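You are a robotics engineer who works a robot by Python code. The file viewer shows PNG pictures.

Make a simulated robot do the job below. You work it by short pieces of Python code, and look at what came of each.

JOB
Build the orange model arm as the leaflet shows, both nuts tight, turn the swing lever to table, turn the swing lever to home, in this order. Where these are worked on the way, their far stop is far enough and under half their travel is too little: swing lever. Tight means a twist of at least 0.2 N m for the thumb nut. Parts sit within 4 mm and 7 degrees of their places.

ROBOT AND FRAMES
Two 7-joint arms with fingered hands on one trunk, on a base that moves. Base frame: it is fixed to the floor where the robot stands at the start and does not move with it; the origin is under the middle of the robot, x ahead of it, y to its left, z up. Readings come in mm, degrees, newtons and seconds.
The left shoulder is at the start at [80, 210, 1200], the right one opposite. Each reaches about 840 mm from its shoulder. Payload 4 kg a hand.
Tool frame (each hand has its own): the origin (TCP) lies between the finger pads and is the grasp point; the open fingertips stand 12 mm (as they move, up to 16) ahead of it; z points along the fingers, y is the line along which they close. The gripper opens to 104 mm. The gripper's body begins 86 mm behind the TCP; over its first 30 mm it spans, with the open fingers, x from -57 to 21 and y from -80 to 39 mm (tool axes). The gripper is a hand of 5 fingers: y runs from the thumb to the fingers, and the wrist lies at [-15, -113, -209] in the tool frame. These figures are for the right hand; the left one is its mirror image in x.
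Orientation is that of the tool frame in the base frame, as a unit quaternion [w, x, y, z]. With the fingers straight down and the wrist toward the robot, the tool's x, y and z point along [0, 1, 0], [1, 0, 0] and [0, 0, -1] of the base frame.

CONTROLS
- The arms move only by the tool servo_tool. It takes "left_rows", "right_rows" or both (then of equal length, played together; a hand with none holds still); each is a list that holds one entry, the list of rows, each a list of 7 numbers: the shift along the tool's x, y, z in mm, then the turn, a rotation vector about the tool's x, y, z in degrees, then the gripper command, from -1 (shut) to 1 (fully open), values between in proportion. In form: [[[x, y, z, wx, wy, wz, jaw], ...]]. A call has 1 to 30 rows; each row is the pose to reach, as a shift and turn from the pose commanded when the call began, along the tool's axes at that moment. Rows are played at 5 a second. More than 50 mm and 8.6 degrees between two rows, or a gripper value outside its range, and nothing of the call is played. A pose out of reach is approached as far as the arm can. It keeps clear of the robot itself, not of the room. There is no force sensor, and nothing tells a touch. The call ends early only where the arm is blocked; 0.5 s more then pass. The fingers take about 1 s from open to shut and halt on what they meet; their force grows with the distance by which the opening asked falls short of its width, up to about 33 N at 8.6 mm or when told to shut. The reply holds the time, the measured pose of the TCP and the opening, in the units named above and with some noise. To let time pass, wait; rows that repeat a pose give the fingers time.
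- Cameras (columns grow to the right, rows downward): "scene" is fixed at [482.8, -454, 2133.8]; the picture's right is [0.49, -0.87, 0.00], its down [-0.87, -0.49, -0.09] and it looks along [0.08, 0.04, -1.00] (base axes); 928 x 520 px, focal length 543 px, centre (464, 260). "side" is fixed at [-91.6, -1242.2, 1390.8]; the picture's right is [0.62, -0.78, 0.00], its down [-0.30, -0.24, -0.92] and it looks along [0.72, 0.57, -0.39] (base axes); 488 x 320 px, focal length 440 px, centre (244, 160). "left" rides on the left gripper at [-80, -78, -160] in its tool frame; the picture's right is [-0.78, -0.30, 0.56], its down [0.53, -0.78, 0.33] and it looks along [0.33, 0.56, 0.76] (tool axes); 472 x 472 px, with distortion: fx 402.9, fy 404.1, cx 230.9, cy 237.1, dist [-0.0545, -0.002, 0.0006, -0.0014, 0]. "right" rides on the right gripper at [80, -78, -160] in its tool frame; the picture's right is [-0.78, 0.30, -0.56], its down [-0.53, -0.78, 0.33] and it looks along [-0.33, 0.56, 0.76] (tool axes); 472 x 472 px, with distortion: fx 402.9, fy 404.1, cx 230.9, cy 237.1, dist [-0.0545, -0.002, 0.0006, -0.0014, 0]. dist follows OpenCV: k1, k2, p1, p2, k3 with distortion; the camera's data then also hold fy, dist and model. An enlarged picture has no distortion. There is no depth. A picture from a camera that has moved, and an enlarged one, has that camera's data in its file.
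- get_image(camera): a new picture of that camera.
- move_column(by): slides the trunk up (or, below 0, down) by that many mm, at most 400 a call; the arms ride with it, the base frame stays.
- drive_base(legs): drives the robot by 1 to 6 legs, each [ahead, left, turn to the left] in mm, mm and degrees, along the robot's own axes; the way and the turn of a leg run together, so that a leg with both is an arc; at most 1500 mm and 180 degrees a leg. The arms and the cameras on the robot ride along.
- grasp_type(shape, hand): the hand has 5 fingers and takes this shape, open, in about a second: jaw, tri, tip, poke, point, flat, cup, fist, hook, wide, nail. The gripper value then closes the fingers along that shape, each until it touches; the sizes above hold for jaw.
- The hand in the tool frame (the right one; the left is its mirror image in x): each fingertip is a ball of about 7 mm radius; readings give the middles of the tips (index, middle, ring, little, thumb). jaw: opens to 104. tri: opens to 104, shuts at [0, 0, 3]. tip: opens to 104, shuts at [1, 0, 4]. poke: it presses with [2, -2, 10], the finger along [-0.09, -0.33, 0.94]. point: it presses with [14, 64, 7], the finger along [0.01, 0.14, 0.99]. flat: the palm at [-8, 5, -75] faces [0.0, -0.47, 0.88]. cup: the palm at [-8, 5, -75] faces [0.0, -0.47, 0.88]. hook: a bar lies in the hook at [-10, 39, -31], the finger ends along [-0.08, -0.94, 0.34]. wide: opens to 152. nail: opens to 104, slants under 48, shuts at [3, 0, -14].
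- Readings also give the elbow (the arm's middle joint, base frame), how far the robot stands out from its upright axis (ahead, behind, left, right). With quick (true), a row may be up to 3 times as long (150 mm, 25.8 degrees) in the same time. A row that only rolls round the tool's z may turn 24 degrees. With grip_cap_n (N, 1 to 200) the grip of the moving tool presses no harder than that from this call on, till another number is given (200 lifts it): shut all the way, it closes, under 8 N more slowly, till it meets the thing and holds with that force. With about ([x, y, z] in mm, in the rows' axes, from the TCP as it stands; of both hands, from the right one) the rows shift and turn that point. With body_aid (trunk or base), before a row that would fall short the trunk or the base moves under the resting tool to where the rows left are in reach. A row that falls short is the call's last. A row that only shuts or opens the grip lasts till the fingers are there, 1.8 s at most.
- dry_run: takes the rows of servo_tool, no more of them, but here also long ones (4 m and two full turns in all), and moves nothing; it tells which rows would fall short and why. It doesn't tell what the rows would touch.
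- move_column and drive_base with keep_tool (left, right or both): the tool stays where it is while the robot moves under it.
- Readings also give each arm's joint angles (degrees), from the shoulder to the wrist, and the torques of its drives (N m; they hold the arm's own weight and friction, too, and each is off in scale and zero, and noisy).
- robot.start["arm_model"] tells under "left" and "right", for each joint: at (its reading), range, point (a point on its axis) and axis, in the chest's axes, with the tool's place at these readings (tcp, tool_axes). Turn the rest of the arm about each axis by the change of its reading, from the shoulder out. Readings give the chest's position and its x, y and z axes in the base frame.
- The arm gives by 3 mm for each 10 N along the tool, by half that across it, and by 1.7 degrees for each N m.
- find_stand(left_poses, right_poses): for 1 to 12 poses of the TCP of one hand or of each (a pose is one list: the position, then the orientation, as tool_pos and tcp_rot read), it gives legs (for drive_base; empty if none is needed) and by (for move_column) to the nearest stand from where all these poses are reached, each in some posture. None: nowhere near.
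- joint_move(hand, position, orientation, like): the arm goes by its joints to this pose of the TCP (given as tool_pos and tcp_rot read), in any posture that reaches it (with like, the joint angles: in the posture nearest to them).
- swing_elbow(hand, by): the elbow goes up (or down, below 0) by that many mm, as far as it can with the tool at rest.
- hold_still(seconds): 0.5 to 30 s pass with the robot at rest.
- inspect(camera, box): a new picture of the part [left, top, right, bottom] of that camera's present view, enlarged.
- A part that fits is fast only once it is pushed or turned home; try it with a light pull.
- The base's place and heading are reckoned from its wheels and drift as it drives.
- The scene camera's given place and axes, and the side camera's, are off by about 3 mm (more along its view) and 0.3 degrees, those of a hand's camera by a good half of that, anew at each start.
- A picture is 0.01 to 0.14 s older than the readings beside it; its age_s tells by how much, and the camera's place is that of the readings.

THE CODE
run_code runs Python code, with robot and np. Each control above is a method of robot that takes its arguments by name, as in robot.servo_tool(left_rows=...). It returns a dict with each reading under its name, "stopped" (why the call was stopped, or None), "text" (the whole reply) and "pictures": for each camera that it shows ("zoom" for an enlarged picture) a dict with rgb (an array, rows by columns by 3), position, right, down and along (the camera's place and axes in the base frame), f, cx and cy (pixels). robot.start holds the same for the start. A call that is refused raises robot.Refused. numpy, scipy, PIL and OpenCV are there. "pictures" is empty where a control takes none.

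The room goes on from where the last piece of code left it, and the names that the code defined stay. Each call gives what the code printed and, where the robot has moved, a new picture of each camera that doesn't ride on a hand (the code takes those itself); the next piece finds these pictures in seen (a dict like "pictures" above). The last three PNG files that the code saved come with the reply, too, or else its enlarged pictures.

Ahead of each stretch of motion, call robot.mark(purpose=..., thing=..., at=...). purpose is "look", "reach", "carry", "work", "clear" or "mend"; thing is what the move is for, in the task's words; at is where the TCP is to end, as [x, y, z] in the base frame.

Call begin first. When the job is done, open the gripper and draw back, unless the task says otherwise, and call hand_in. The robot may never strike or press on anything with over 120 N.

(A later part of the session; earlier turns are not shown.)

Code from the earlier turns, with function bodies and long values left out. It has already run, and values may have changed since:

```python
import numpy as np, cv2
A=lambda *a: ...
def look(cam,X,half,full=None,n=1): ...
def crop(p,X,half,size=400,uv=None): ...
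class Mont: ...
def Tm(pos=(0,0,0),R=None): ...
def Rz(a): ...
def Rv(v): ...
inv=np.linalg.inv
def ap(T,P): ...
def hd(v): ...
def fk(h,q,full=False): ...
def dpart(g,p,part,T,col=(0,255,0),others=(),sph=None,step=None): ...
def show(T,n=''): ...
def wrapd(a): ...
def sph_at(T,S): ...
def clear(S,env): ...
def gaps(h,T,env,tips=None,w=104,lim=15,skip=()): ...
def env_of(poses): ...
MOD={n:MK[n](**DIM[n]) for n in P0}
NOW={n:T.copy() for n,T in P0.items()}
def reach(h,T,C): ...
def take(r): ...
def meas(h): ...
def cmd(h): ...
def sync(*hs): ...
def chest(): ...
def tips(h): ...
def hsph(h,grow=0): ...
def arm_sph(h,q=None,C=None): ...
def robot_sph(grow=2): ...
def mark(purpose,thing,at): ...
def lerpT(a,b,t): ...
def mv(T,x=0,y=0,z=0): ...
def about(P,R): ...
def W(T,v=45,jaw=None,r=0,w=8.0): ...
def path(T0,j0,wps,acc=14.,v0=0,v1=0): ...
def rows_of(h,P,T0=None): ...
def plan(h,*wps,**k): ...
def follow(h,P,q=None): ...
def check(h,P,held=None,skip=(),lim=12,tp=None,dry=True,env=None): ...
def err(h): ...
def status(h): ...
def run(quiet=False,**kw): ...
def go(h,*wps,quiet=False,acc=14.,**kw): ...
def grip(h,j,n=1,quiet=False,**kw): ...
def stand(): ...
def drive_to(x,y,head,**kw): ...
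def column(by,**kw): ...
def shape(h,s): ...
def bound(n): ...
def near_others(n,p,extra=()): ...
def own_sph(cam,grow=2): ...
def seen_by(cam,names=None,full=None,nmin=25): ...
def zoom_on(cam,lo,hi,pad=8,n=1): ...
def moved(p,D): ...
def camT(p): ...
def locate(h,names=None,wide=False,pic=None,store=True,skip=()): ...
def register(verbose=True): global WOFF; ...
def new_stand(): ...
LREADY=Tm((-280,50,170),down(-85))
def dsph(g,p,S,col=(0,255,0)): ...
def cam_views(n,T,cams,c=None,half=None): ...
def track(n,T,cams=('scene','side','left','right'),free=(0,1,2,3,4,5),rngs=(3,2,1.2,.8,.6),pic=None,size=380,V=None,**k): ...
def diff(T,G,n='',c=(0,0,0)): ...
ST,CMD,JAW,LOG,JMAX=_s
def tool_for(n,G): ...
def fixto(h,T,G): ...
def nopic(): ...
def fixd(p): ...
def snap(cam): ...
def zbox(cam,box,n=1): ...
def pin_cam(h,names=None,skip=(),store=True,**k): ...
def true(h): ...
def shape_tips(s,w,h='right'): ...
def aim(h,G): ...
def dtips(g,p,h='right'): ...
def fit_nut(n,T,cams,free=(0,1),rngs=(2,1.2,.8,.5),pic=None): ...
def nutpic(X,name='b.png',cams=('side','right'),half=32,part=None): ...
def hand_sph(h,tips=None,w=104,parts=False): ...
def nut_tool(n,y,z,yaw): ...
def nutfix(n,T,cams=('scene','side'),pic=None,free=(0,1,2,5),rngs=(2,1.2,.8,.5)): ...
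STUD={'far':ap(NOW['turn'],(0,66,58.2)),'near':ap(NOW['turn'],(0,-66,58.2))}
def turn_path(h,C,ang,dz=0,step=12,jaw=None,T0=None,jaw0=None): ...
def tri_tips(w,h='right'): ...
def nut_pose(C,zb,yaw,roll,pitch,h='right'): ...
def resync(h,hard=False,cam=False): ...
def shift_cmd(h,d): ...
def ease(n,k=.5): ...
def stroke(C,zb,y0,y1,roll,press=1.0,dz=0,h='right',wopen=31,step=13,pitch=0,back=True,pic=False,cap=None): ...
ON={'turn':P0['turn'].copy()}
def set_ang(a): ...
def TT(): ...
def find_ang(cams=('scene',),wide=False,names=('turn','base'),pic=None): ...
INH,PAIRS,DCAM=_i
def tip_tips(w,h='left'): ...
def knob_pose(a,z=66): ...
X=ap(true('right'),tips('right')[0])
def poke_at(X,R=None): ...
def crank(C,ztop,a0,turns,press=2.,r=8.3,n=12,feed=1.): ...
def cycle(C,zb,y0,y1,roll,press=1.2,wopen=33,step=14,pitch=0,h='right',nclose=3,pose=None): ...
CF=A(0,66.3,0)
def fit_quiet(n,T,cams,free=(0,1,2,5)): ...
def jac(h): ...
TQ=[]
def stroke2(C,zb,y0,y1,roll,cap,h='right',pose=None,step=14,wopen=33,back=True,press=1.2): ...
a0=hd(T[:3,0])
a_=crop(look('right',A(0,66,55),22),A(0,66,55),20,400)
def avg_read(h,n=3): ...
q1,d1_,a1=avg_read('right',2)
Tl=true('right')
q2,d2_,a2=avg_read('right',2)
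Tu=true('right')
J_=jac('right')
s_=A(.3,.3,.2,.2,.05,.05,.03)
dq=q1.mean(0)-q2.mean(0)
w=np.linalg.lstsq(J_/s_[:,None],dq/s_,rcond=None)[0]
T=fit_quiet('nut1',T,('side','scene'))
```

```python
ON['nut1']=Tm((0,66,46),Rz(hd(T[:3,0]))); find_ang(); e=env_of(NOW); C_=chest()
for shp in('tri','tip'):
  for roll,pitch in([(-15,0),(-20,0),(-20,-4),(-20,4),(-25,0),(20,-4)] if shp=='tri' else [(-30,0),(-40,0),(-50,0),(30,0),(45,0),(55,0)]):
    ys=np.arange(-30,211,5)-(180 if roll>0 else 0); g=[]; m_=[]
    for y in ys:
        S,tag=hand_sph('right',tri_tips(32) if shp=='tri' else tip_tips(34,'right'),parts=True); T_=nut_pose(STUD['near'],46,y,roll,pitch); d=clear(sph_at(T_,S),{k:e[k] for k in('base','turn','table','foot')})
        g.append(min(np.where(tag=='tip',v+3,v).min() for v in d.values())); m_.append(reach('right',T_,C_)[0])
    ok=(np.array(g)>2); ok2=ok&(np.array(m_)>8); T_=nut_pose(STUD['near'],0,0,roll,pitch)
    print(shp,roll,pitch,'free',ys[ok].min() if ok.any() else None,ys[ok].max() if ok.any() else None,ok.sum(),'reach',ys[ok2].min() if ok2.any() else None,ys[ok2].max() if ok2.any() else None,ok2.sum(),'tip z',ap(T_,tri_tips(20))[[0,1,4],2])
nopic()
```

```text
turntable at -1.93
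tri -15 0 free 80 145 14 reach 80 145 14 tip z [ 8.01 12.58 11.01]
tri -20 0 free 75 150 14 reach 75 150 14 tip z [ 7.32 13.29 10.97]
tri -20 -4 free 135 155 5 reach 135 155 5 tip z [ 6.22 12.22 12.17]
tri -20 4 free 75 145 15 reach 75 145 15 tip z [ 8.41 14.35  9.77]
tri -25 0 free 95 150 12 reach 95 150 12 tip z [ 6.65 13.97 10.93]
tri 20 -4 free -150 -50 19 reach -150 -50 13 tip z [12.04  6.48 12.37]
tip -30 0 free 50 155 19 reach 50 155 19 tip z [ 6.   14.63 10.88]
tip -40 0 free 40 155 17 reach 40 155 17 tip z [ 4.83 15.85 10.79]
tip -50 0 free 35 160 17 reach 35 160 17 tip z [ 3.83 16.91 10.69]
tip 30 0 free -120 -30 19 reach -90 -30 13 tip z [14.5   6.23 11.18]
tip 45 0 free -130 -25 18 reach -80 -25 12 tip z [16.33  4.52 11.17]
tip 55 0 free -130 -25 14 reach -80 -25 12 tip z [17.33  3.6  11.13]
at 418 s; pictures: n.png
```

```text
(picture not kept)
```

```python
for roll in(-8,-12,-15):
    print(roll,[(y,gaps('right',nut_pose(STUD['near'],49,y,roll,0),e,tri_tips(32),lim=30).get('base')) for y in(110,120,130,140)])
Tn=nut_pose(NOW['nut2'][:3,3],0.5,50,-14,0)
c0=cmd('right'); Pr=plan('right',W(mv(c0,y=4,z=25),v=12,r=10),W(mv(c0,x=30,y=10,z=85),v=30,r=40),W(mv(Tn,x=-60,z=120),v=45,r=60,jaw=42),W(mv(Tn,z=24),v=25,jaw=42))
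c1=mv(cmd('left'),2.5,-1.3); Pl=[(c1,0),(c1,36),(c1,36)]+path(c1,36,[W(mv(c1,y=-6,z=35),v=14,r=15),W(mv(lerpT(c1,LREADY,.5),z=30),v=35,r=50),W(LREADY,v=35,jaw=40)])
check('right',Pr,tp=lambda j:tri_tips(j),skip=('nut1',)); check('left',Pl,tp=lambda j:tip_tips(j),skip=('turn',))
```

```text
-8 [(110, (4.4, 'f3')), (120, (5.0, 'tip')), (130, (5.0, 'tip')), (140, (3.8, 'th'))]
-12 [(110, (4.4, 'tip')), (120, (4.4, 'tip')), (130, (4.4, 'tip')), (140, (4.4, 'tip'))]
-15 [(110, (4.0, 'tip')), (120, (4.0, 'tip')), (130, (4.0, 'tip')), (140, (4.0, 'tip'))]
right 21 rows; margin -99 end q [  47.   65.  -88.    5.  129.  -65. -121.] gaps {'base/tip': (7.8, 0), 'nut2/tip': (10.5, 20)}
  dry: every row is in reach
left 15 rows; margin 3 end q [  81.   82. -106.   89.  120.  -64.  -83.] gaps {'base/tip': (11.0, 2)}
  dry: every row is in reach
at 418 s; pictures: scene, side
```

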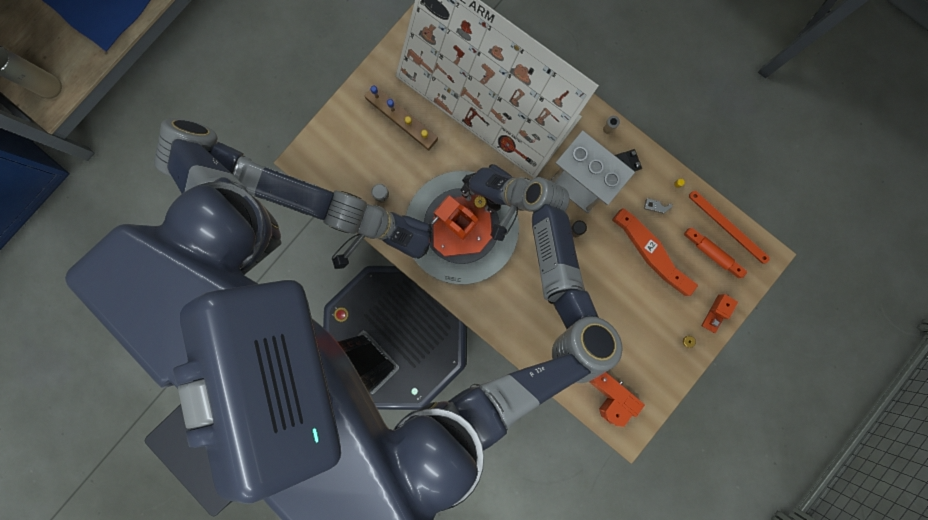

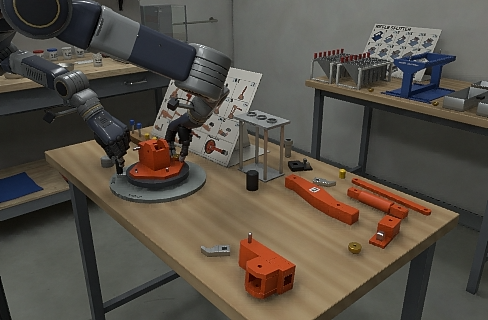

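```python
Tn=nut_pose(NOW['nut2'][:3,3],0.3,5,-10,0)
Pr=plan('right',W(mv(c0,y=4,z=25),v=12,r=10),W(mv(c0,x=30,y=10,z=85),v=30,r=40),W(mv(Tn,x=-60,z=120),v=45,r=60,jaw=44),W(mv(Tn,z=24),v=25,jaw=44))
check('right',Pr,tp=lambda j:tri_tips(j),skip=('nut1',),dry=False)
mark('reach','thumb nut',Tn)
run(right=Pr,left=Pl)
pin_cam('right'); resync('right',cam=True); print(err('right'))
set_ang(0); ON['base']=track('base',ON['base'],('scene','side'),free=(0,1,5),rngs=(2,1.5,.8,.6)); show(ON['base']); set_ang(0)
show(track('turn',NOW['turn'],('scene','side'),free=(5,),centre=(0,0,0),rngs=(3,1.5,.8,.6),pic='a.png',size=500))
pin_cam('left'); resync('left',cam=True)
T=nutfix('nut2',NOW['nut2'],('scene','side','right'),free=(0,1,5),pic='b.png')
```

```text
right 21 rows; margin 23 end q [  63.   69. -112.   43.  111.  -24.  -46.] gaps {'base/tip': (7.8, 0), 'nut2/tip': (10.8, 20)}
left t 424.0 at [-279.05   48.55  170.22] off [ 0.95 -1.45  0.22] [ 0.59 -0.02  0.11] w 37.6 q [  81.   85. -110.   90.  124.  -61.  -86.]
right t 424.0 at [576.2  128.59  37.61] off [ 0.69 -1.67 -0.83] [-0.08  0.25  0.18] w 43.7 q [  64.   67. -107.   44.  104.  -26.  -45.]
right sees ['tube', 'A2', 'link', 'wrist', 'nut2', 'elbow', 'vial', 'motor'] n 998 med 0.10 in 0.85 delta [ 0.38  0.68 -0.56  0.05 -0.    0.01] sd [0.19 0.37 0.41 0.09 0.14 0.09]
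  used [ 0.22  0.38 -0.28  0.01 -0.01 -0.  ] hand shift [ 0.21  0.37 -0.27]
(array([ 0.05, -0.71,  0.15]), array([-0.07,  0.22,  0.22]))
base ['scene', 'side'] fit: n [1046, 1064] med 0.16 in 0.77 moved [ 0.28  0.89 -0.44] sd [0.04 0.03 0.05] 
 pos [-0.25  0.5  36.  ] ypr [-0.36  0.    0.  ]
turn ['scene', 'side'] fit: n [679, 632] med 0.15 in 0.81 moved [-0.01] sd [0.07] 
 pos [-0.09  0.09  0.  ] ypr [-0.01  0.    0.  ]
left sees ['base', 'turn', 'A2', 'foot', 'link', 'tube', 'gcap', 'jawR', 'motor'] n 4059 med 0.16 in 0.81 delta [-0.1  -0.57  0.86 -0.03  0.02 -0.05] sd [0.19 0.08 0.15 0.04 0.04 0.02]
  used [ 0.03 -0.46  0.66 -0.02 -0.   -0.04] hand shift [-0.05 -0.08  0.68]
nut2 ['scene', 'side', 'right'] fit: n [80, 116, 129] med 0.16 in 0.93 moved [ 0.01 -0.15  0.74] sd [0.08 0.09 2.13] 
 pos [576.12 130.46   0.  ] ypr [-14.04   0.     0.  ]
at 424 s; pictures: scene, side, a.png, b.png
```

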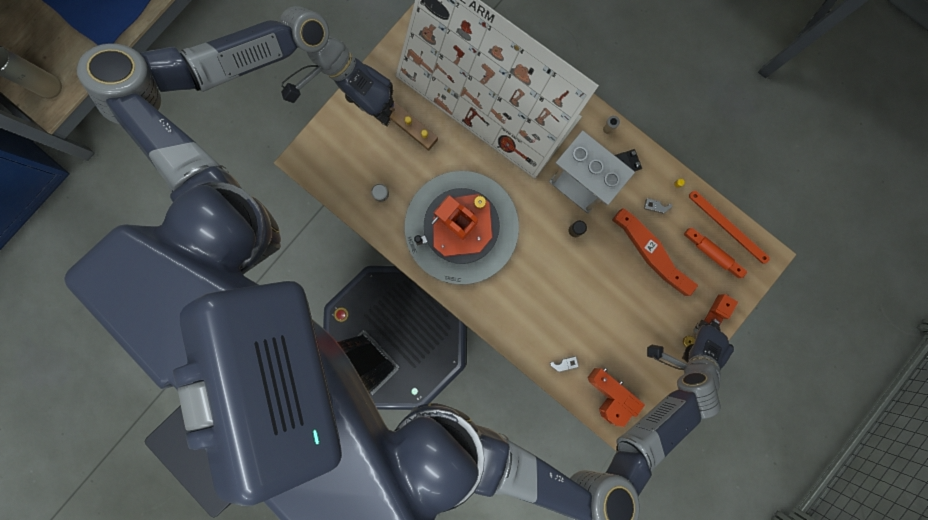

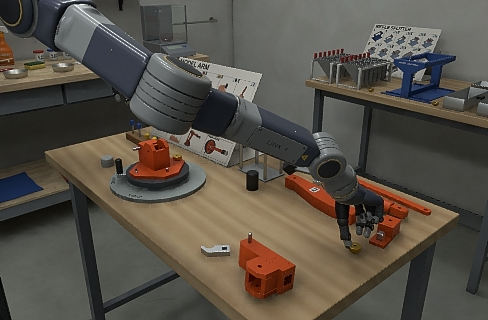

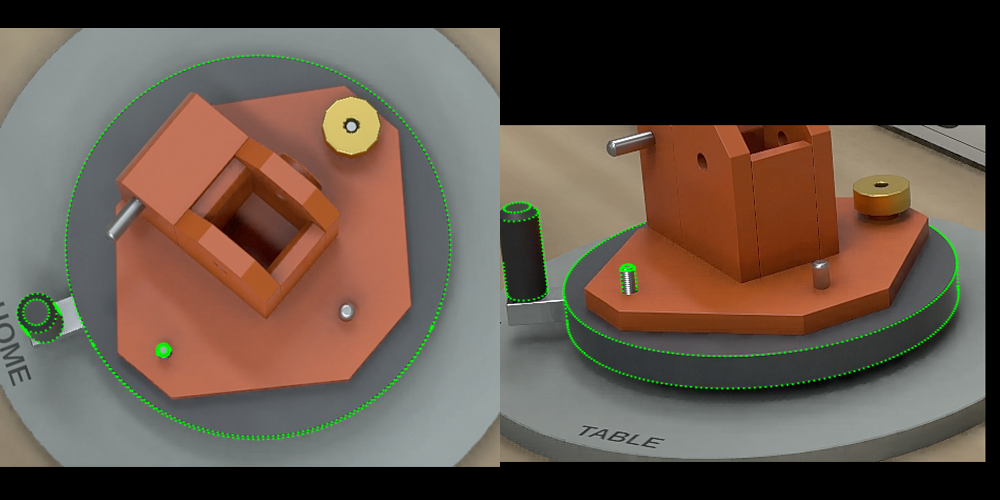

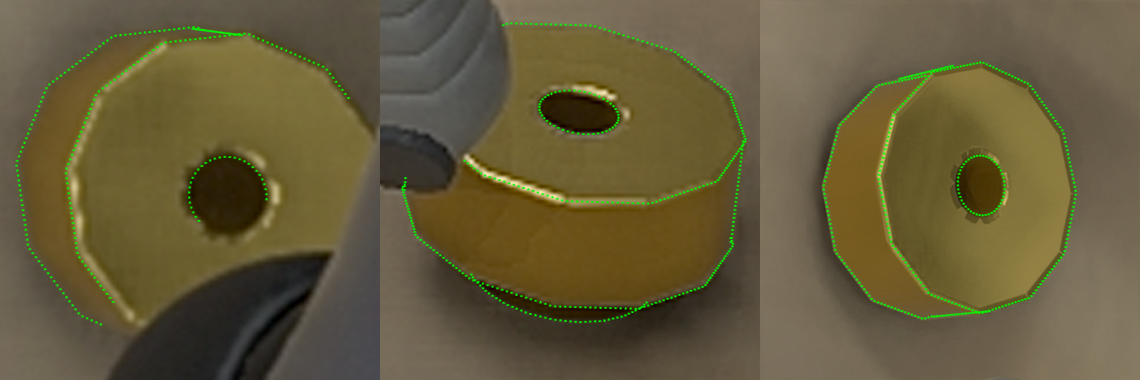

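```python
NOW['nut2']=T.copy()
Tn=nut_pose(NOW['nut2'][:3,3],0.3,5,-10,0)
go('right',W(Tn,v=12,jaw=38))
grip('right',0,3,grip_cap_n=6); print(tips('right')[[0,1,4]])
T=nutfix('nut2',NOW['nut2'],('scene','side'),free=(0,1,2,3,4,5),pic='b.png'); print(ap(inv(cmd('right')),ap(T,(0,0,10.6))))
```

```text
right t 425.1 at [574.72 130.12  14.81] off [-0.8   0.01  0.36] [-0.08  0.26  0.19] w 36.7 q [  62.   63. -104.   39.  105.  -25.  -50.]
right t 427.0 at [575.11 129.68  15.01] off [-0.42 -0.43  0.56] [-0.08  0.26  0.19] w 19.5 q [  62.   63. -104.   40.  105.  -25.  -50.]
[[  9.6  13.9   4.3]
 [ -8.9  16.9   4.6]
 [ -0.1 -19.3   3.1]]
nut2 ['scene', 'side'] fit: n [23, 82] med 0.11 in 0.89 moved [ 0.71 -0.79  0.51  2.13 -0.61  0.48] sd [0.19 0.33 0.23 1.53 1.26 3.72] 
 pos [576.91 129.96   0.52] ypr [-13.56  -0.08   2.22]
[-0.63 -0.65  3.5 ]
at 427 s; pictures: scene, side, b.png
```

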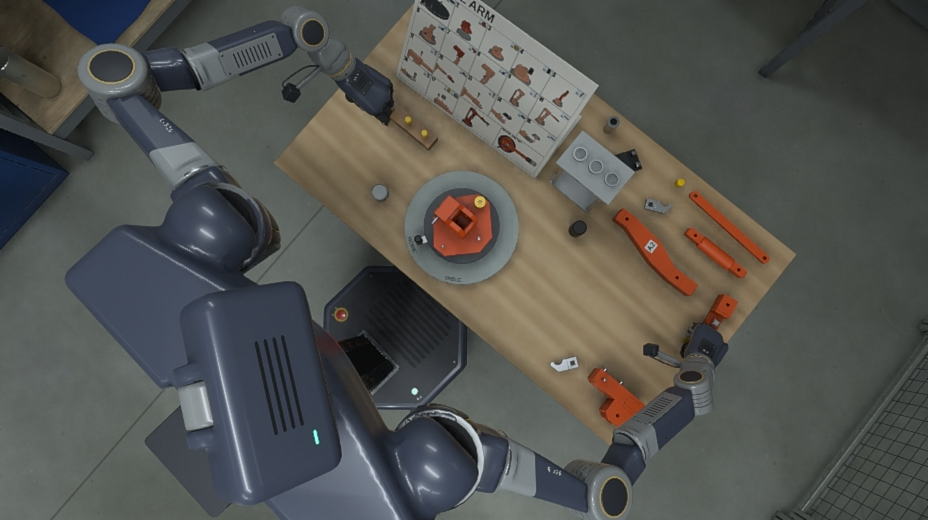

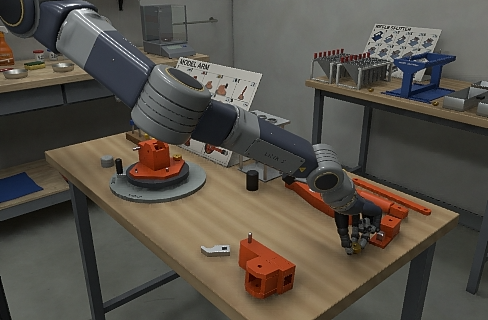

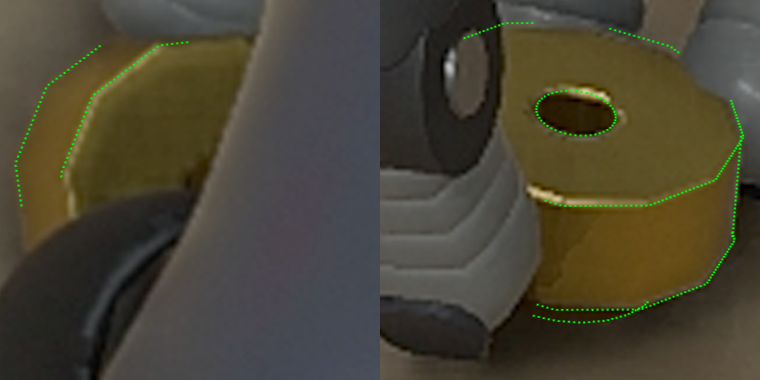

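```python
INH['nut2']=inv(cmd('right'))@T; del NOW['nut2']
STUD['near']=ap(NOW['turn'],(0,-66,58.2))
Gn=Tm(STUD['near']+A(0,0,5),Rz(hd(T[:3,0])+120)); Th=Gn@inv(INH['nut2']); c0=cmd('right')
P=plan('right',W(mv(c0,z=12),v=8),W(mv(c0,x=-20,y=-10,z=90),v=30,r=40),W(mv(Th,x=90,y=-15,z=55),v=45,r=50),W(mv(Th,z=14),v=25,r=10),W(Th,v=8))
check('right',P,held=('nut2',INH['nut2']),dry=False)
mark('carry','thumb nut',Th)
run(right=P); print(tips('right')[[0,1,4]])
pin_cam('right'); resync('right',cam=True)
T=nutfix('nut2',true('right')@INH['nut2'],('scene','side','left','right'),free=(0,1,2,3,4,5),rngs=(3,2,1.2,.8,.5),pic='b.png'); print(T[:3,3]-STUD['near'])
```

```text
right 25 rows; margin 27 end q [  21.   72. -119.   93.  102.  -39.  -75.] gaps {'table/tip': (6.5, 0), 'wrist/f1': (10.3, 0), 'table/held': (5.2, 0), 'base/f3': (9.9, 23), 'turn/held': (7.6, 24), 'turn/f1': (9.0, 24)}
right t 433.1 at [  0.79 -67.43  76.01] off [ 0.84 -0.11 -1.11] [ 0.12 -0.03  0.25] w 18.2 q [  25.   64. -113.   94.   92.  -46.  -72.]
[[  9.6  13.9   4.3]
 [ -8.9  16.9   4.6]
 [ -0.1 -19.3   3.1]]
right sees ['turn', 'base', 'foot', 'vial', 'grip', 'motor'] n 650 med 0.13 in 0.85 delta [-0.28  0.82 -1.9  -0.1   0.03 -0.03] sd [1.34 0.62 2.02 0.36 0.22 0.4 ]
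  used [ 0.08  0.51 -0.54  0.04 -0.04 -0.02] hand shift [-0.04  0.51 -0.76]
nut2 ['side', 'left', 'right'] fit: n [91, 67, 74] med 0.12 in 0.81 moved [ 0.09  0.29  0.53  1.33 -4.08 -0.62] sd [0.16 0.14 0.08 0.87 0.76 2.65] 
 pos [  1.31 -64.91  62.24] ypr [106.06  -0.28  -4.41]
[1.4  1.   4.04]
at 433 s; pictures: scene, side, b.png
```

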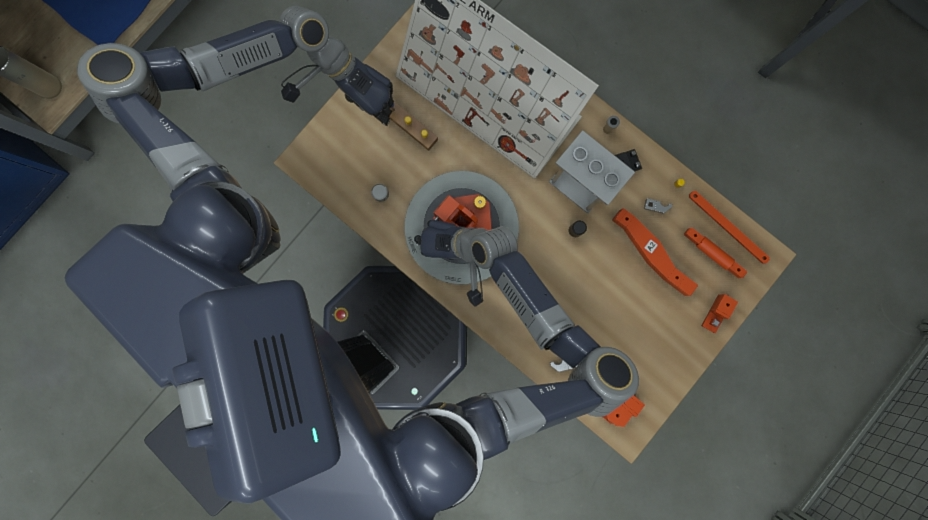

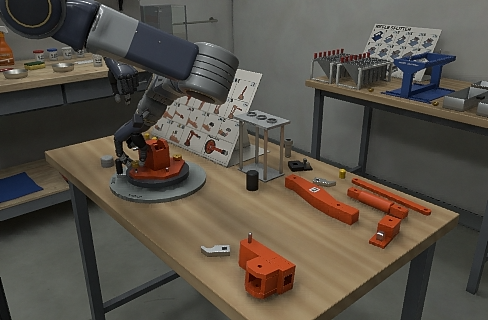

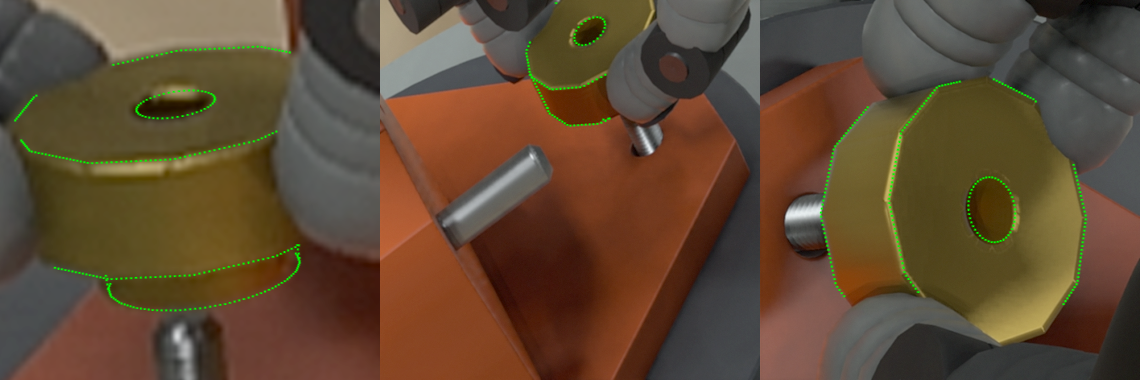

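```python
def level(T,pos): 
    z=T[:3,2]; ax=np.cross(z,(0,0,1)); return Tm(pos,Rv(np.degrees(ax))@T[:3,:3])
Gn=level(T,STUD['near']+A(0,0,1.6)); INH['nut2']=inv(cmd('right'))@T
go('right',W(fixto('right',T,Gn),v=2,w=2))
T=nutfix('nut2',Gn,('side','left'),free=(0,1,2,3,4,5),pic='b.png'); print(T[:3,3]-STUD['near'])
```

```text
right t 434.3 at [  0.62 -67.76  75.37] off [ 0.88 -0.46  0.61] [-0.15 -0.38  0.06] w 18.2 q [  28.   62. -112.   92.   96.  -47.  -80.]
nut2 ['side', 'left'] fit: n [90, 67] med 0.13 in 0.83 moved [ 0.17 -0.26  0.92  0.17  0.3  -0.44] sd [0.26 0.19 0.11 0.93 0.96 4.48] 
 pos [  0.04 -66.15  60.72] ypr [105.61  -0.24   0.24]
[ 0.13 -0.24  2.52]
at 434 s; pictures: scene, side, b.png
```

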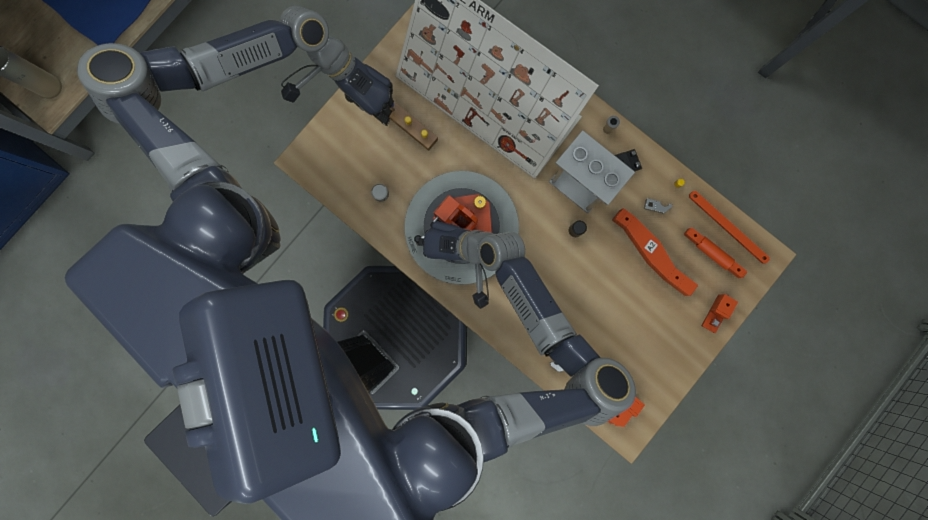

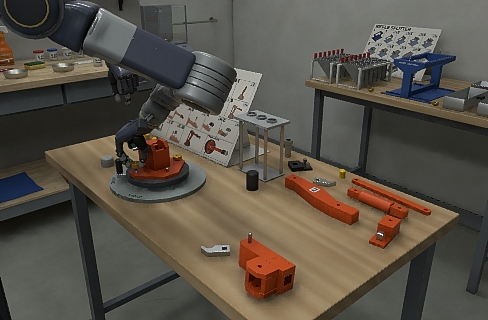

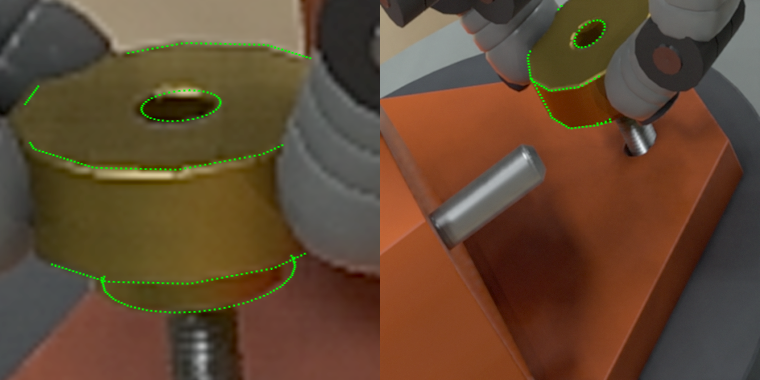

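```python
mark('work','thumb nut',mv(cmd('right'),z=-12))
c0=mv(cmd('right'),-.1,.2,-12.2)
P=plan('right',W(mv(cmd('right'),-.1,.2,-5),v=2),W(c0,v=3))+turn_path('right',STUD['near'],-22,0,step=8,T0=c0)
check('right',P,tp=tips('right'),dry=False)
run(right=P)
T=nutfix('nut2',Tm((0,-66,50.3),Rz(105.6-22)),('side','left'),free=(0,1,2,3,4,5),pic='b.png'); print(T[:3,3]-STUD['near'])
e=env_of(NOW)
for roll in(-16,-18,-20):
    print(roll,[(y,{k:v for k,v in gaps('right',nut_pose(STUD['near'],47,y,roll,0),e,tri_tips(33),lim=5).items() if v[1]!='tip'}) for y in(70,75,80,85,140,145,150)])
```

```text
right 11 rows; margin 31 end q [  37.   55. -116.   99.   71.  -38.  -49.] gaps {'turn/f1': (4.4, 7), 'base/f3': (6.8, 3), 'base/tip': (4.1, 6), 'turn/tip': (7.7, 10)}
right t 436.8 at [ -2.28 -68.07  64.07] off [-1.48 -1.16  1.51] [-0.15  0.04 -0.31] w 18.4 q [  34.   61. -120.  100.   71.  -32.  -43.]
nut2 ['side', 'left'] fit: n [86, 39] med 0.13 in 0.80 moved [ 0.48 -0.39 -0.03  0.02 -1.35  0.26] sd [0.36 0.18 0.13 1.09 1.04 4.68] 
 pos [  0.66 -66.39  50.27] ypr [83.87 -0.17 -1.34]
[ 0.75 -0.48 -7.93]
-16 [(70, {'base': (-3.6, 'f1')}), (75, {'turn': (4.3, 'f0'), 'base': (-0.3, 'f1')}), (80, {'turn': (2.5, 'f0')}), (85, {'turn': (1.4, 'f0')}), (140, {}), (145, {}), (150, {'base': (2.9, 'th')})]
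-18 [(70, {'base': (-2.4, 'f1')}), (75, {'turn': (3.6, 'f0'), 'base': (0.5, 'f1')}), (80, {'turn': (1.7, 'f0')}), (85, {'turn': (0.7, 'f0')}), (140, {}), (145, {}), (150, {})]
-20 [(70, {'base': (-1.2, 'f1')}), (75, {'turn': (3.0, 'f0')}), (80, {'turn': (0.8, 'f0')}), (85, {'turn': (-0.1, 'f0')}), (140, {}), (145, {}), (150, {})]
at 437 s; pictures: scene, side, b.png
```

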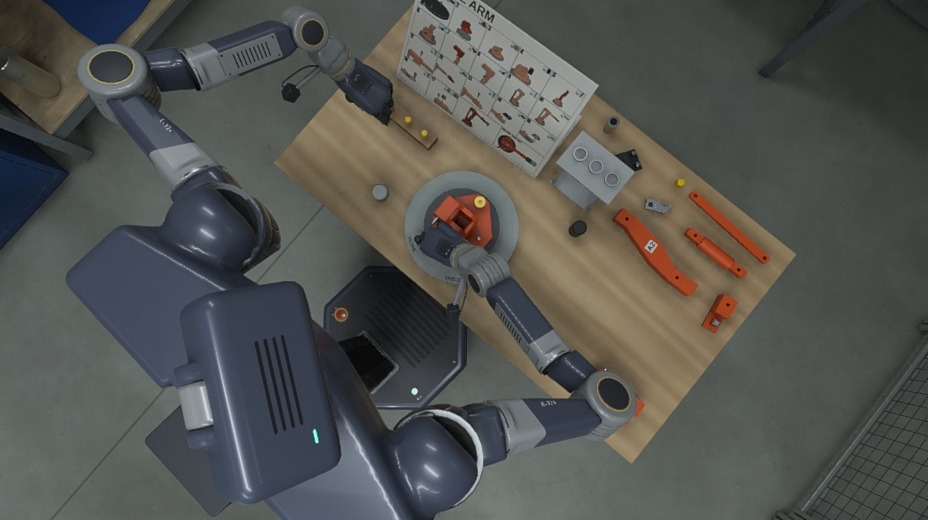

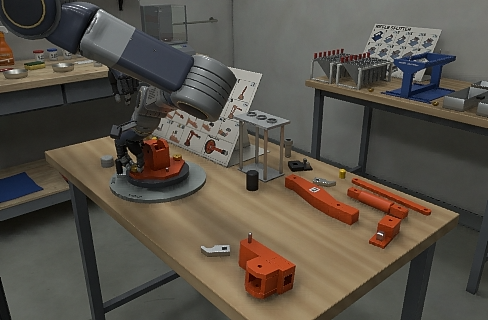

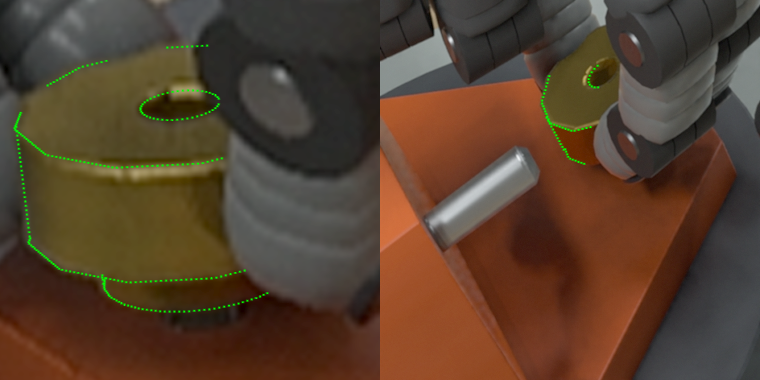

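```python
CN=A(.4,-65.6,0); RN=-15; T0=cmd('right'); y_now=hd(T0[:3,1])-90; print(y_now)
Ta=nut_pose(CN,50.2,y_now,RN,0); n=5
P=[(mv(T0,z=.7),33),(mv(T0,z=1.2),33),(lerpT(T0,Ta,.6),33)]+[(nut_pose(CN,50.2,y_now+(148-y_now)*t,RN,0),33) for t in ease(n)]
run(True,right=P,quick=True)
T=fit_quiet('nut2',T,('side','left','scene')); print(T[:3,3],hd(T[:3,0]))
for i in range(3):
    z0=T[2,3]; run(True,right=cycle(CN,z0,148,84,RN,step=13),quick=True,grip_cap_n=9)
    T=fit_quiet('nut2',Tm((T[0,3],T[1,3],z0-.17),Rz(hd(T[:3,0])-61)),('side','left','scene')); print(T[:3,3],round(hd(T[:3,0])),end=' | ')
status('right'); find_ang(('scene','side'))
X=A(0,-66,58); M=Mont([crop(look(c,X,32),X,30,400) for c in('side','left','right')],3,'b.png',lambda g,p:dpart(g,p,MOD['nut2'],T),gamma=.6)
```

```text
-256.9165189890861
Traceback (most recent call last):
  File "code77", line 5, in <module>
    run(True,right=P,quick=True)
    ~~~^^^^^^^^^^^^^^^^^^^^^^^^^
Refused: row 4 steps farther than a row can; nothing moved
at 437 s; pictures: scene, side
```

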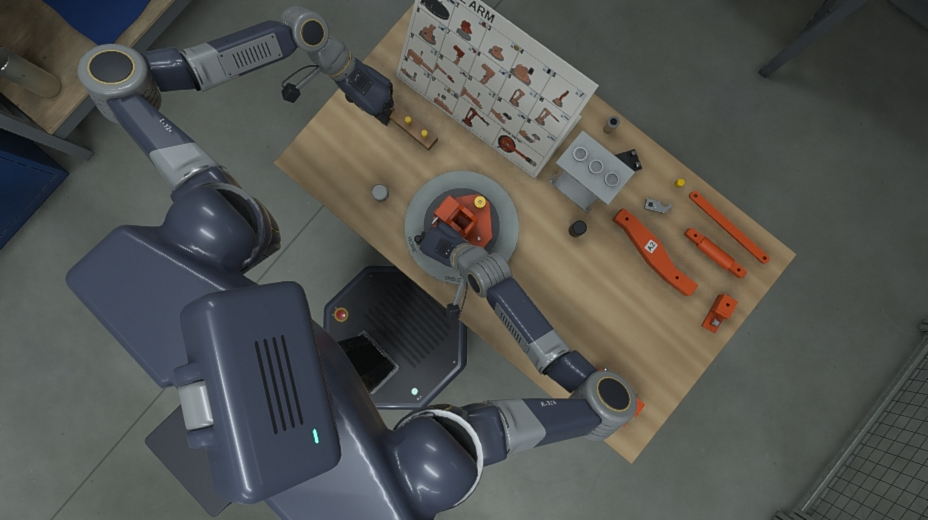

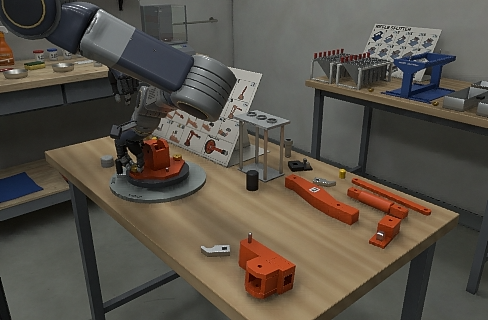

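```python
y_now=wrapd(hd(T0[:3,1])-90); assert 95<y_now<110
Ta=nut_pose(CN,50.2,y_now,RN,0); n=5
P=[(mv(T0,z=.7),33),(mv(T0,z=1.2),33),(lerpT(T0,Ta,.6),33)]+[(nut_pose(CN,50.2,y_now+(148-y_now)*t,RN,0),33) for t in ease(n)]
run(True,right=P,quick=True)
T=fit_quiet('nut2',T,('side','left','scene')); print(T[:3,3],hd(T[:3,0]))
for i in range(3):
    z0=T[2,3]; run(True,right=cycle(CN,z0,148,84,RN,step=13),quick=True,grip_cap_n=9)
    T=fit_quiet('nut2',Tm((T[0,3],T[1,3],z0-.17),Rz(hd(T[:3,0])-61)),('side','left','scene')); print(T[:3,3],round(hd(T[:3,0])),end=' | ')
status('right'); find_ang(('scene','side'))
X=A(0,-66,58); M=Mont([crop(look(c,X,32),X,30,400) for c in('side','left','right')],3,'b.png',lambda g,p:dpart(g,p,MOD['nut2'],T),gamma=.6)
```

```text
[  1.   -66.48  50.33] 86.93212755265148
[  0.64 -66.44  50.13] 24 | [  0.62 -66.43  49.96] -30 | [  0.61 -66.45  49.8 ] -89 | right t 456.5 at [  1.17 -66.34  63.57] off [-0.18 -0.5  -0.48] [-0.19  0.05 -0.12] w 32.6 q [  22.   63. -111.   85.  105.  -56. -106.]
turntable at 0.04
at 457 s; pictures: scene, side, b.png
```

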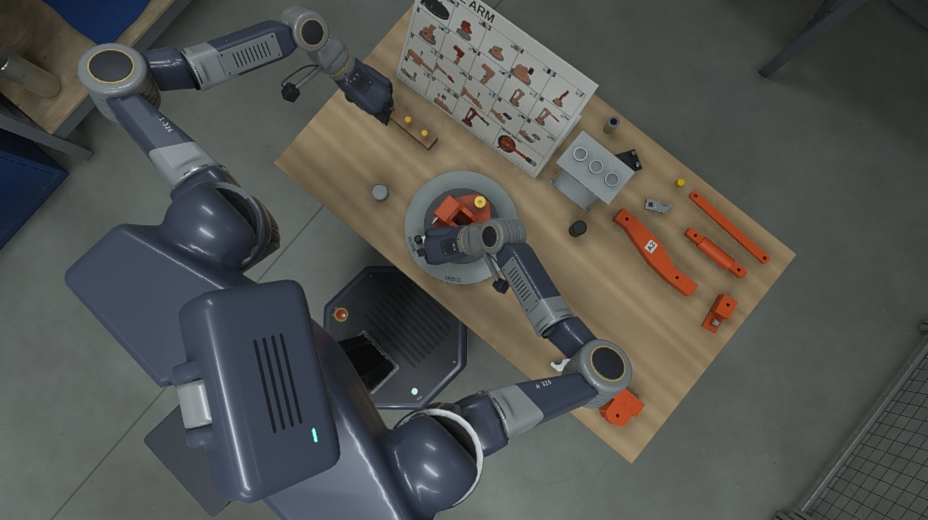

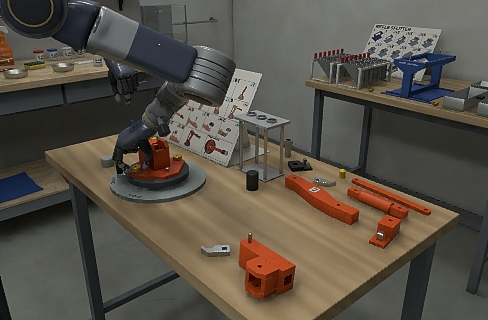

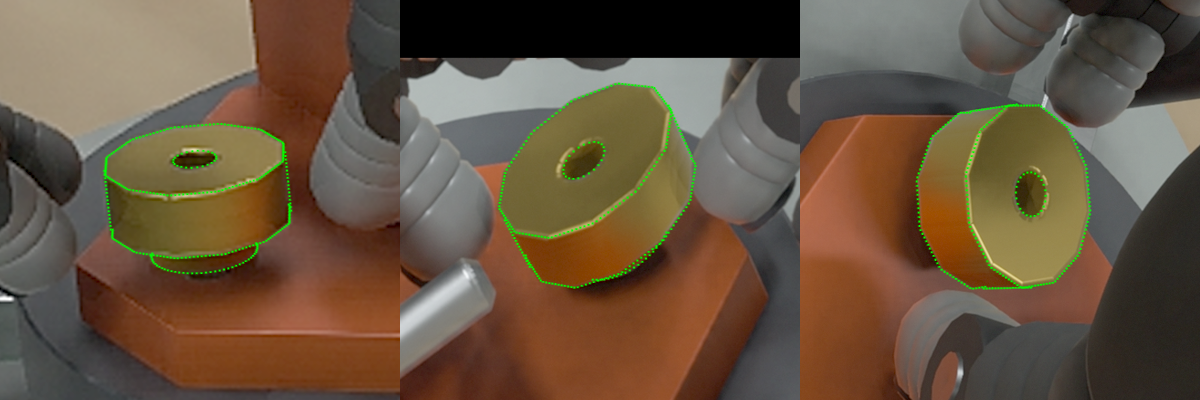

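```python
for i in range(22):
    z0=T[2,3]; run(True,right=cycle(CN,z0,148,84,RN,step=13),quick=True)
    T=fit_quiet('nut2',Tm((T[0,3],T[1,3],z0-.17),Rz(hd(T[:3,0])-60)),('side','left')); print(T[:3,3],end=' | ')
    if T[2,3]<46.5 or abs(T[0,3]-.6)>1.5: break
status('right'); find_ang(('scene','side'))
X=A(0,-66,55); M=Mont([crop(look(c,X,32),X,30,400) for c in('side','left','right')],3,'b.png',lambda g,p:dpart(g,p,MOD['nut2'],T),gamma=.6)
```

```text
[  0.79 -66.49  49.68] | [  0.64 -66.44  49.48] | [  0.62 -66.47  49.3 ] | [  0.7  -66.46  49.14] | [  0.79 -66.57  49.06] | [  0.71 -66.44  48.83] | [  0.77 -66.48  48.67] | [  0.59 -66.38  48.46] | [  0.67 -66.41  48.31] | [  0.73 -66.43  48.16] | [  0.85 -66.52  48.04] | [  0.78 -66.51  47.85] | [  0.65 -66.47  47.67] | [  0.72 -66.44  47.51] | [  0.81 -66.52  47.39] | [  0.69 -66.47  47.15] | [  0.66 -66.47  47.  ] | [  0.69 -66.48  46.88] | [  0.57 -66.39  46.65] | [ -0.15 -66.33  46.13] | right t 563.4 at [  0.06 -66.94  60.77] off [-1.29 -1.1   0.04] [-0.2   0.29  0.06] w 33.3 q [  22.   62. -110.   84.  105.  -57. -107.]
turntable at 0.01
at 563 s; pictures: scene, side, b.png
```

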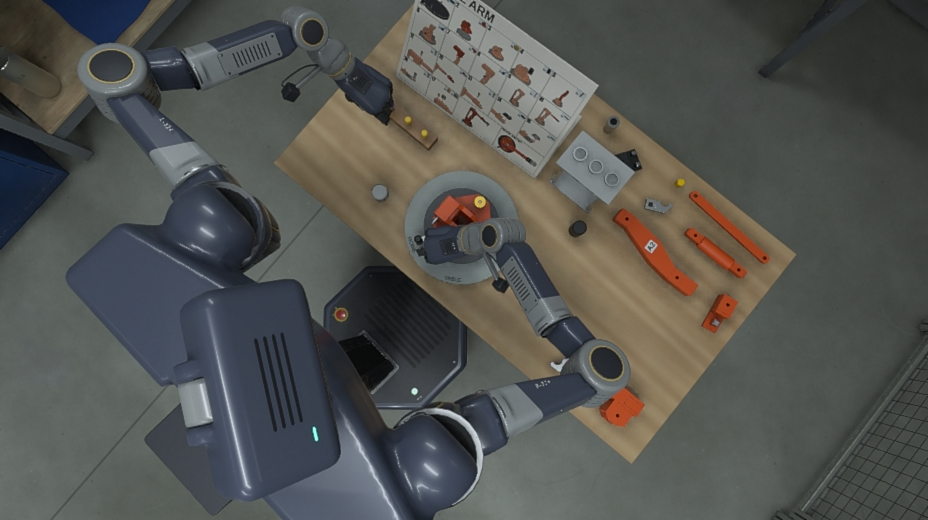

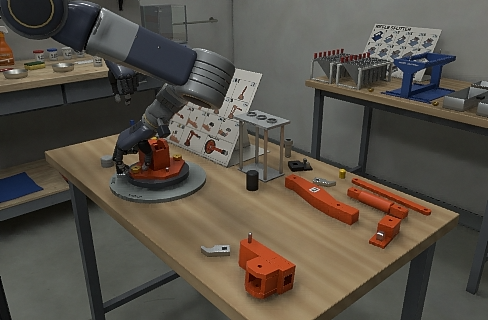

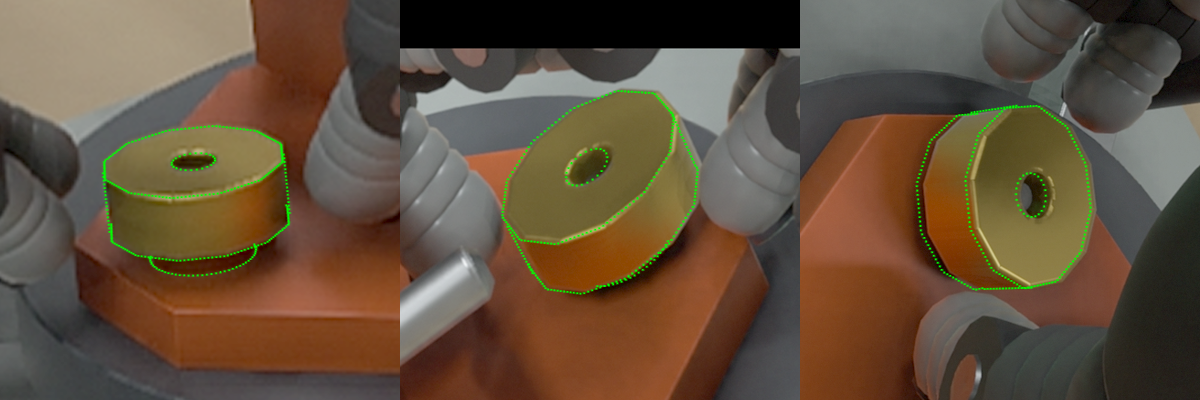

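```python
pin_cam('left',skip=('nut1',)); TQ=[]
T=fit_quiet('nut2',T,('side','left')); print(T[:3,3])
for i in range(5):
    z0=T[2,3]; a0=hd(T[:3,0]); stroke2(CN,max(z0,46.4),148,84,RN,10,step=13)
    T=fit_quiet('nut2',Tm((T[0,3],T[1,3],z0-.1),Rz(a0-60)),('side','left')); print('   nut',T[:3,3],round(wrapd(hd(T[:3,0])-a0)))
    if TQ[-1][2][2]>.4: break
X=A(0,-66,55); M=Mont([crop(look(c,X,32),X,22,400) for c in('side','left','right')],3,'b.png',gamma=.6)
```

```text
left sees ['base', 'turn', 'A2', 'foot', 'link', 'tube', 'gcap', 'jawR', 'motor'] n 3824 med 0.16 in 0.83 delta [ 0.56  0.91 -1.09 -0.05  0.06  0.03] sd [0.2  0.09 0.17 0.04 0.04 0.02]
  used [ 0.41  0.76 -0.94 -0.04  0.06  0.03] hand shift [ 0.6   0.63 -0.42]
[ -0.44 -66.06  46.  ]
tq [-0.92  5.59  2.5   3.94 -0.12 -0.04  0.17] off [-1.38 -0.71  1.85] [-0.26  0.5   0.09] tips [  9.   14.   -9.2  14.8  -2.3 -18.6] q [  47.   42. -121.  107.   30.  -44.  -16.]
   nut [  0.07 -66.19  46.09] -57
tq [-0.14  6.64  5.11  4.58 -0.7   0.81  0.12] off [-1.61 -1.16  2.25] [-0.36  0.13  0.27] tips [  9.6  12.9  -9.1  16.6   1.7 -18.4] q [  47.   42. -120.  107.   31.  -45.  -17.]
   nut [  0.01 -66.23  46.07] -63
tq [ 0.59  7.67  6.25  4.08 -1.21  0.35  0.11] off [-2.34 -3.32  0.45] [-0.35 -0.    0.37] tips [  8.6  12.2  -7.9  17.   -0.8 -19.4] q [  47.   42. -121.  107.   30.  -44.  -15.]
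   nut [  0.11 -66.26  46.08] -53
tq [ 1.48  8.4   8.    2.91 -2.42  0.91 -0.16] off [-3.41 -5.85  1.05] [-0.61  0.46  0.33] tips [  7.6   7.5  -8.5  15.8   3.2 -13.2] q [  47.   42. -121.  107.   31.  -44.  -16.]
   nut [  0.43 -66.22  46.05] -60
tq [-0.06  6.67  6.6   4.49 -1.28  1.25  0.1 ] off [-1.85 -3.23  1.95] [-0.36  0.14  0.16] tips [  8.8  10.8  -8.4  17.4  -1.5 -17.8] q [  48.   41. -121.  107.   30.  -45.  -16.]
   nut [  0.03 -66.21  46.01] -61
at 593 s; pictures: scene, side, b.png
```

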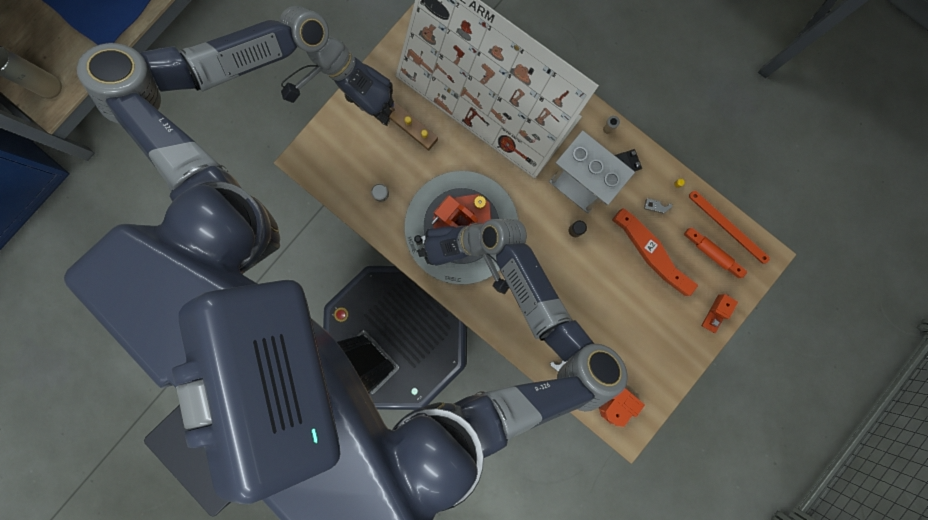

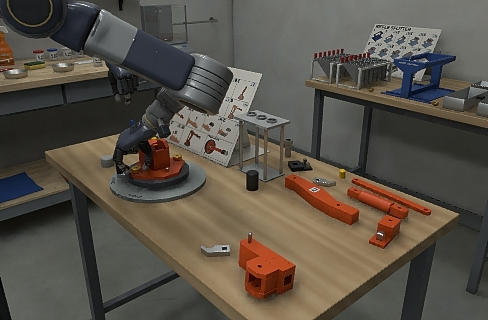

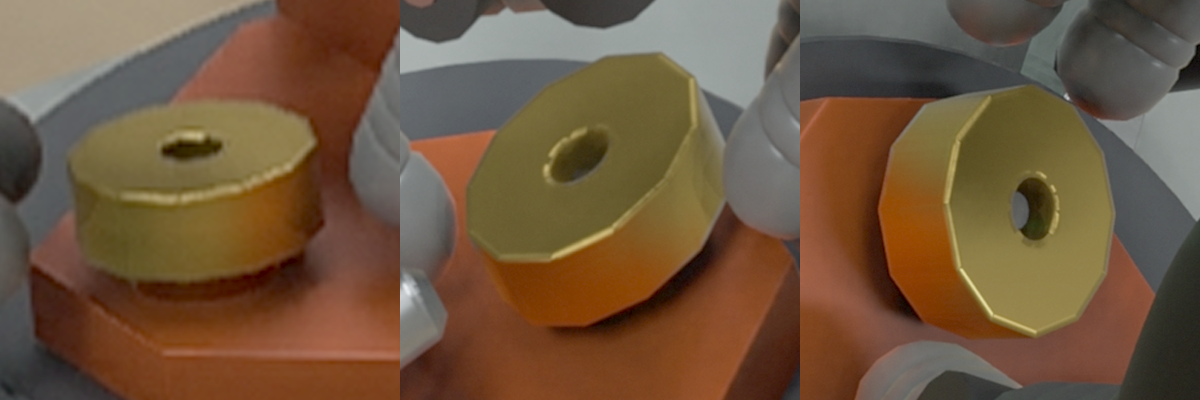

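```python
X=A(0,-66,55); i0=crop(look('left',X,22),X,18,400); T_0=fit_quiet('nut2',T,('side','left'))
Pz=lambda y:nut_pose(CN,46.6,y,RN,0)
print('free',err('right')[1])
run(True,right=[(Pz(148),0)]*3,grip_cap_n=22); print('gripped',*err('right'),ST['right_joint torques'])
for y in(136,124,112):
    run(True,right=[(Pz(y+6),0),(Pz(y),0)]); T=fit_quiet('nut2',T,('side','left')); print(y,*err('right'),A(ST['right_joint torques']),tips('right')[[0,1,4],:2].ravel(),round(hd(T[:3,0])-hd(T_0[:3,0]),1))
i1=crop(look('left',X,22),X,18,400); i2=crop(look('right',X,32),X,28,400)
M=Mont([i0,i1,i2],3,'b.png',gamma=.6)
```

```text
free [-0.2   0.29  0.05]
gripped [0.95 0.65 0.65] [-0.32  0.23 -0.1 ] [-0.65, 11.07, 6.17, 2.73, 0.48, 0.32, 0.11]
136 [ 0.11 -0.34 -0.05] [-0.35 -0.07 -0.02] [-1.24 10.03  7.1   3.22  0.72  0.94  0.1 ] [  9.2  13.2 -10.1  16.1  -3.  -17.1] -0.2
124 [ 0.17 -1.6   0.75] [-0.18  0.29  0.17] [-0.67 10.1   7.55  4.47  0.54  1.51  0.2 ] [  9.2  13.2  -8.2  15.8  -4.2 -16.8] -3.7
112 [0.69 0.45 0.55] [-0.07  0.    0.42] [-0.89  7.92  6.43  4.95  0.31  1.3   0.31] [  8.3  11.4  -8.2  15.8  -3.3 -15.6] -11.0
at 597 s; pictures: scene, side, b.png
```

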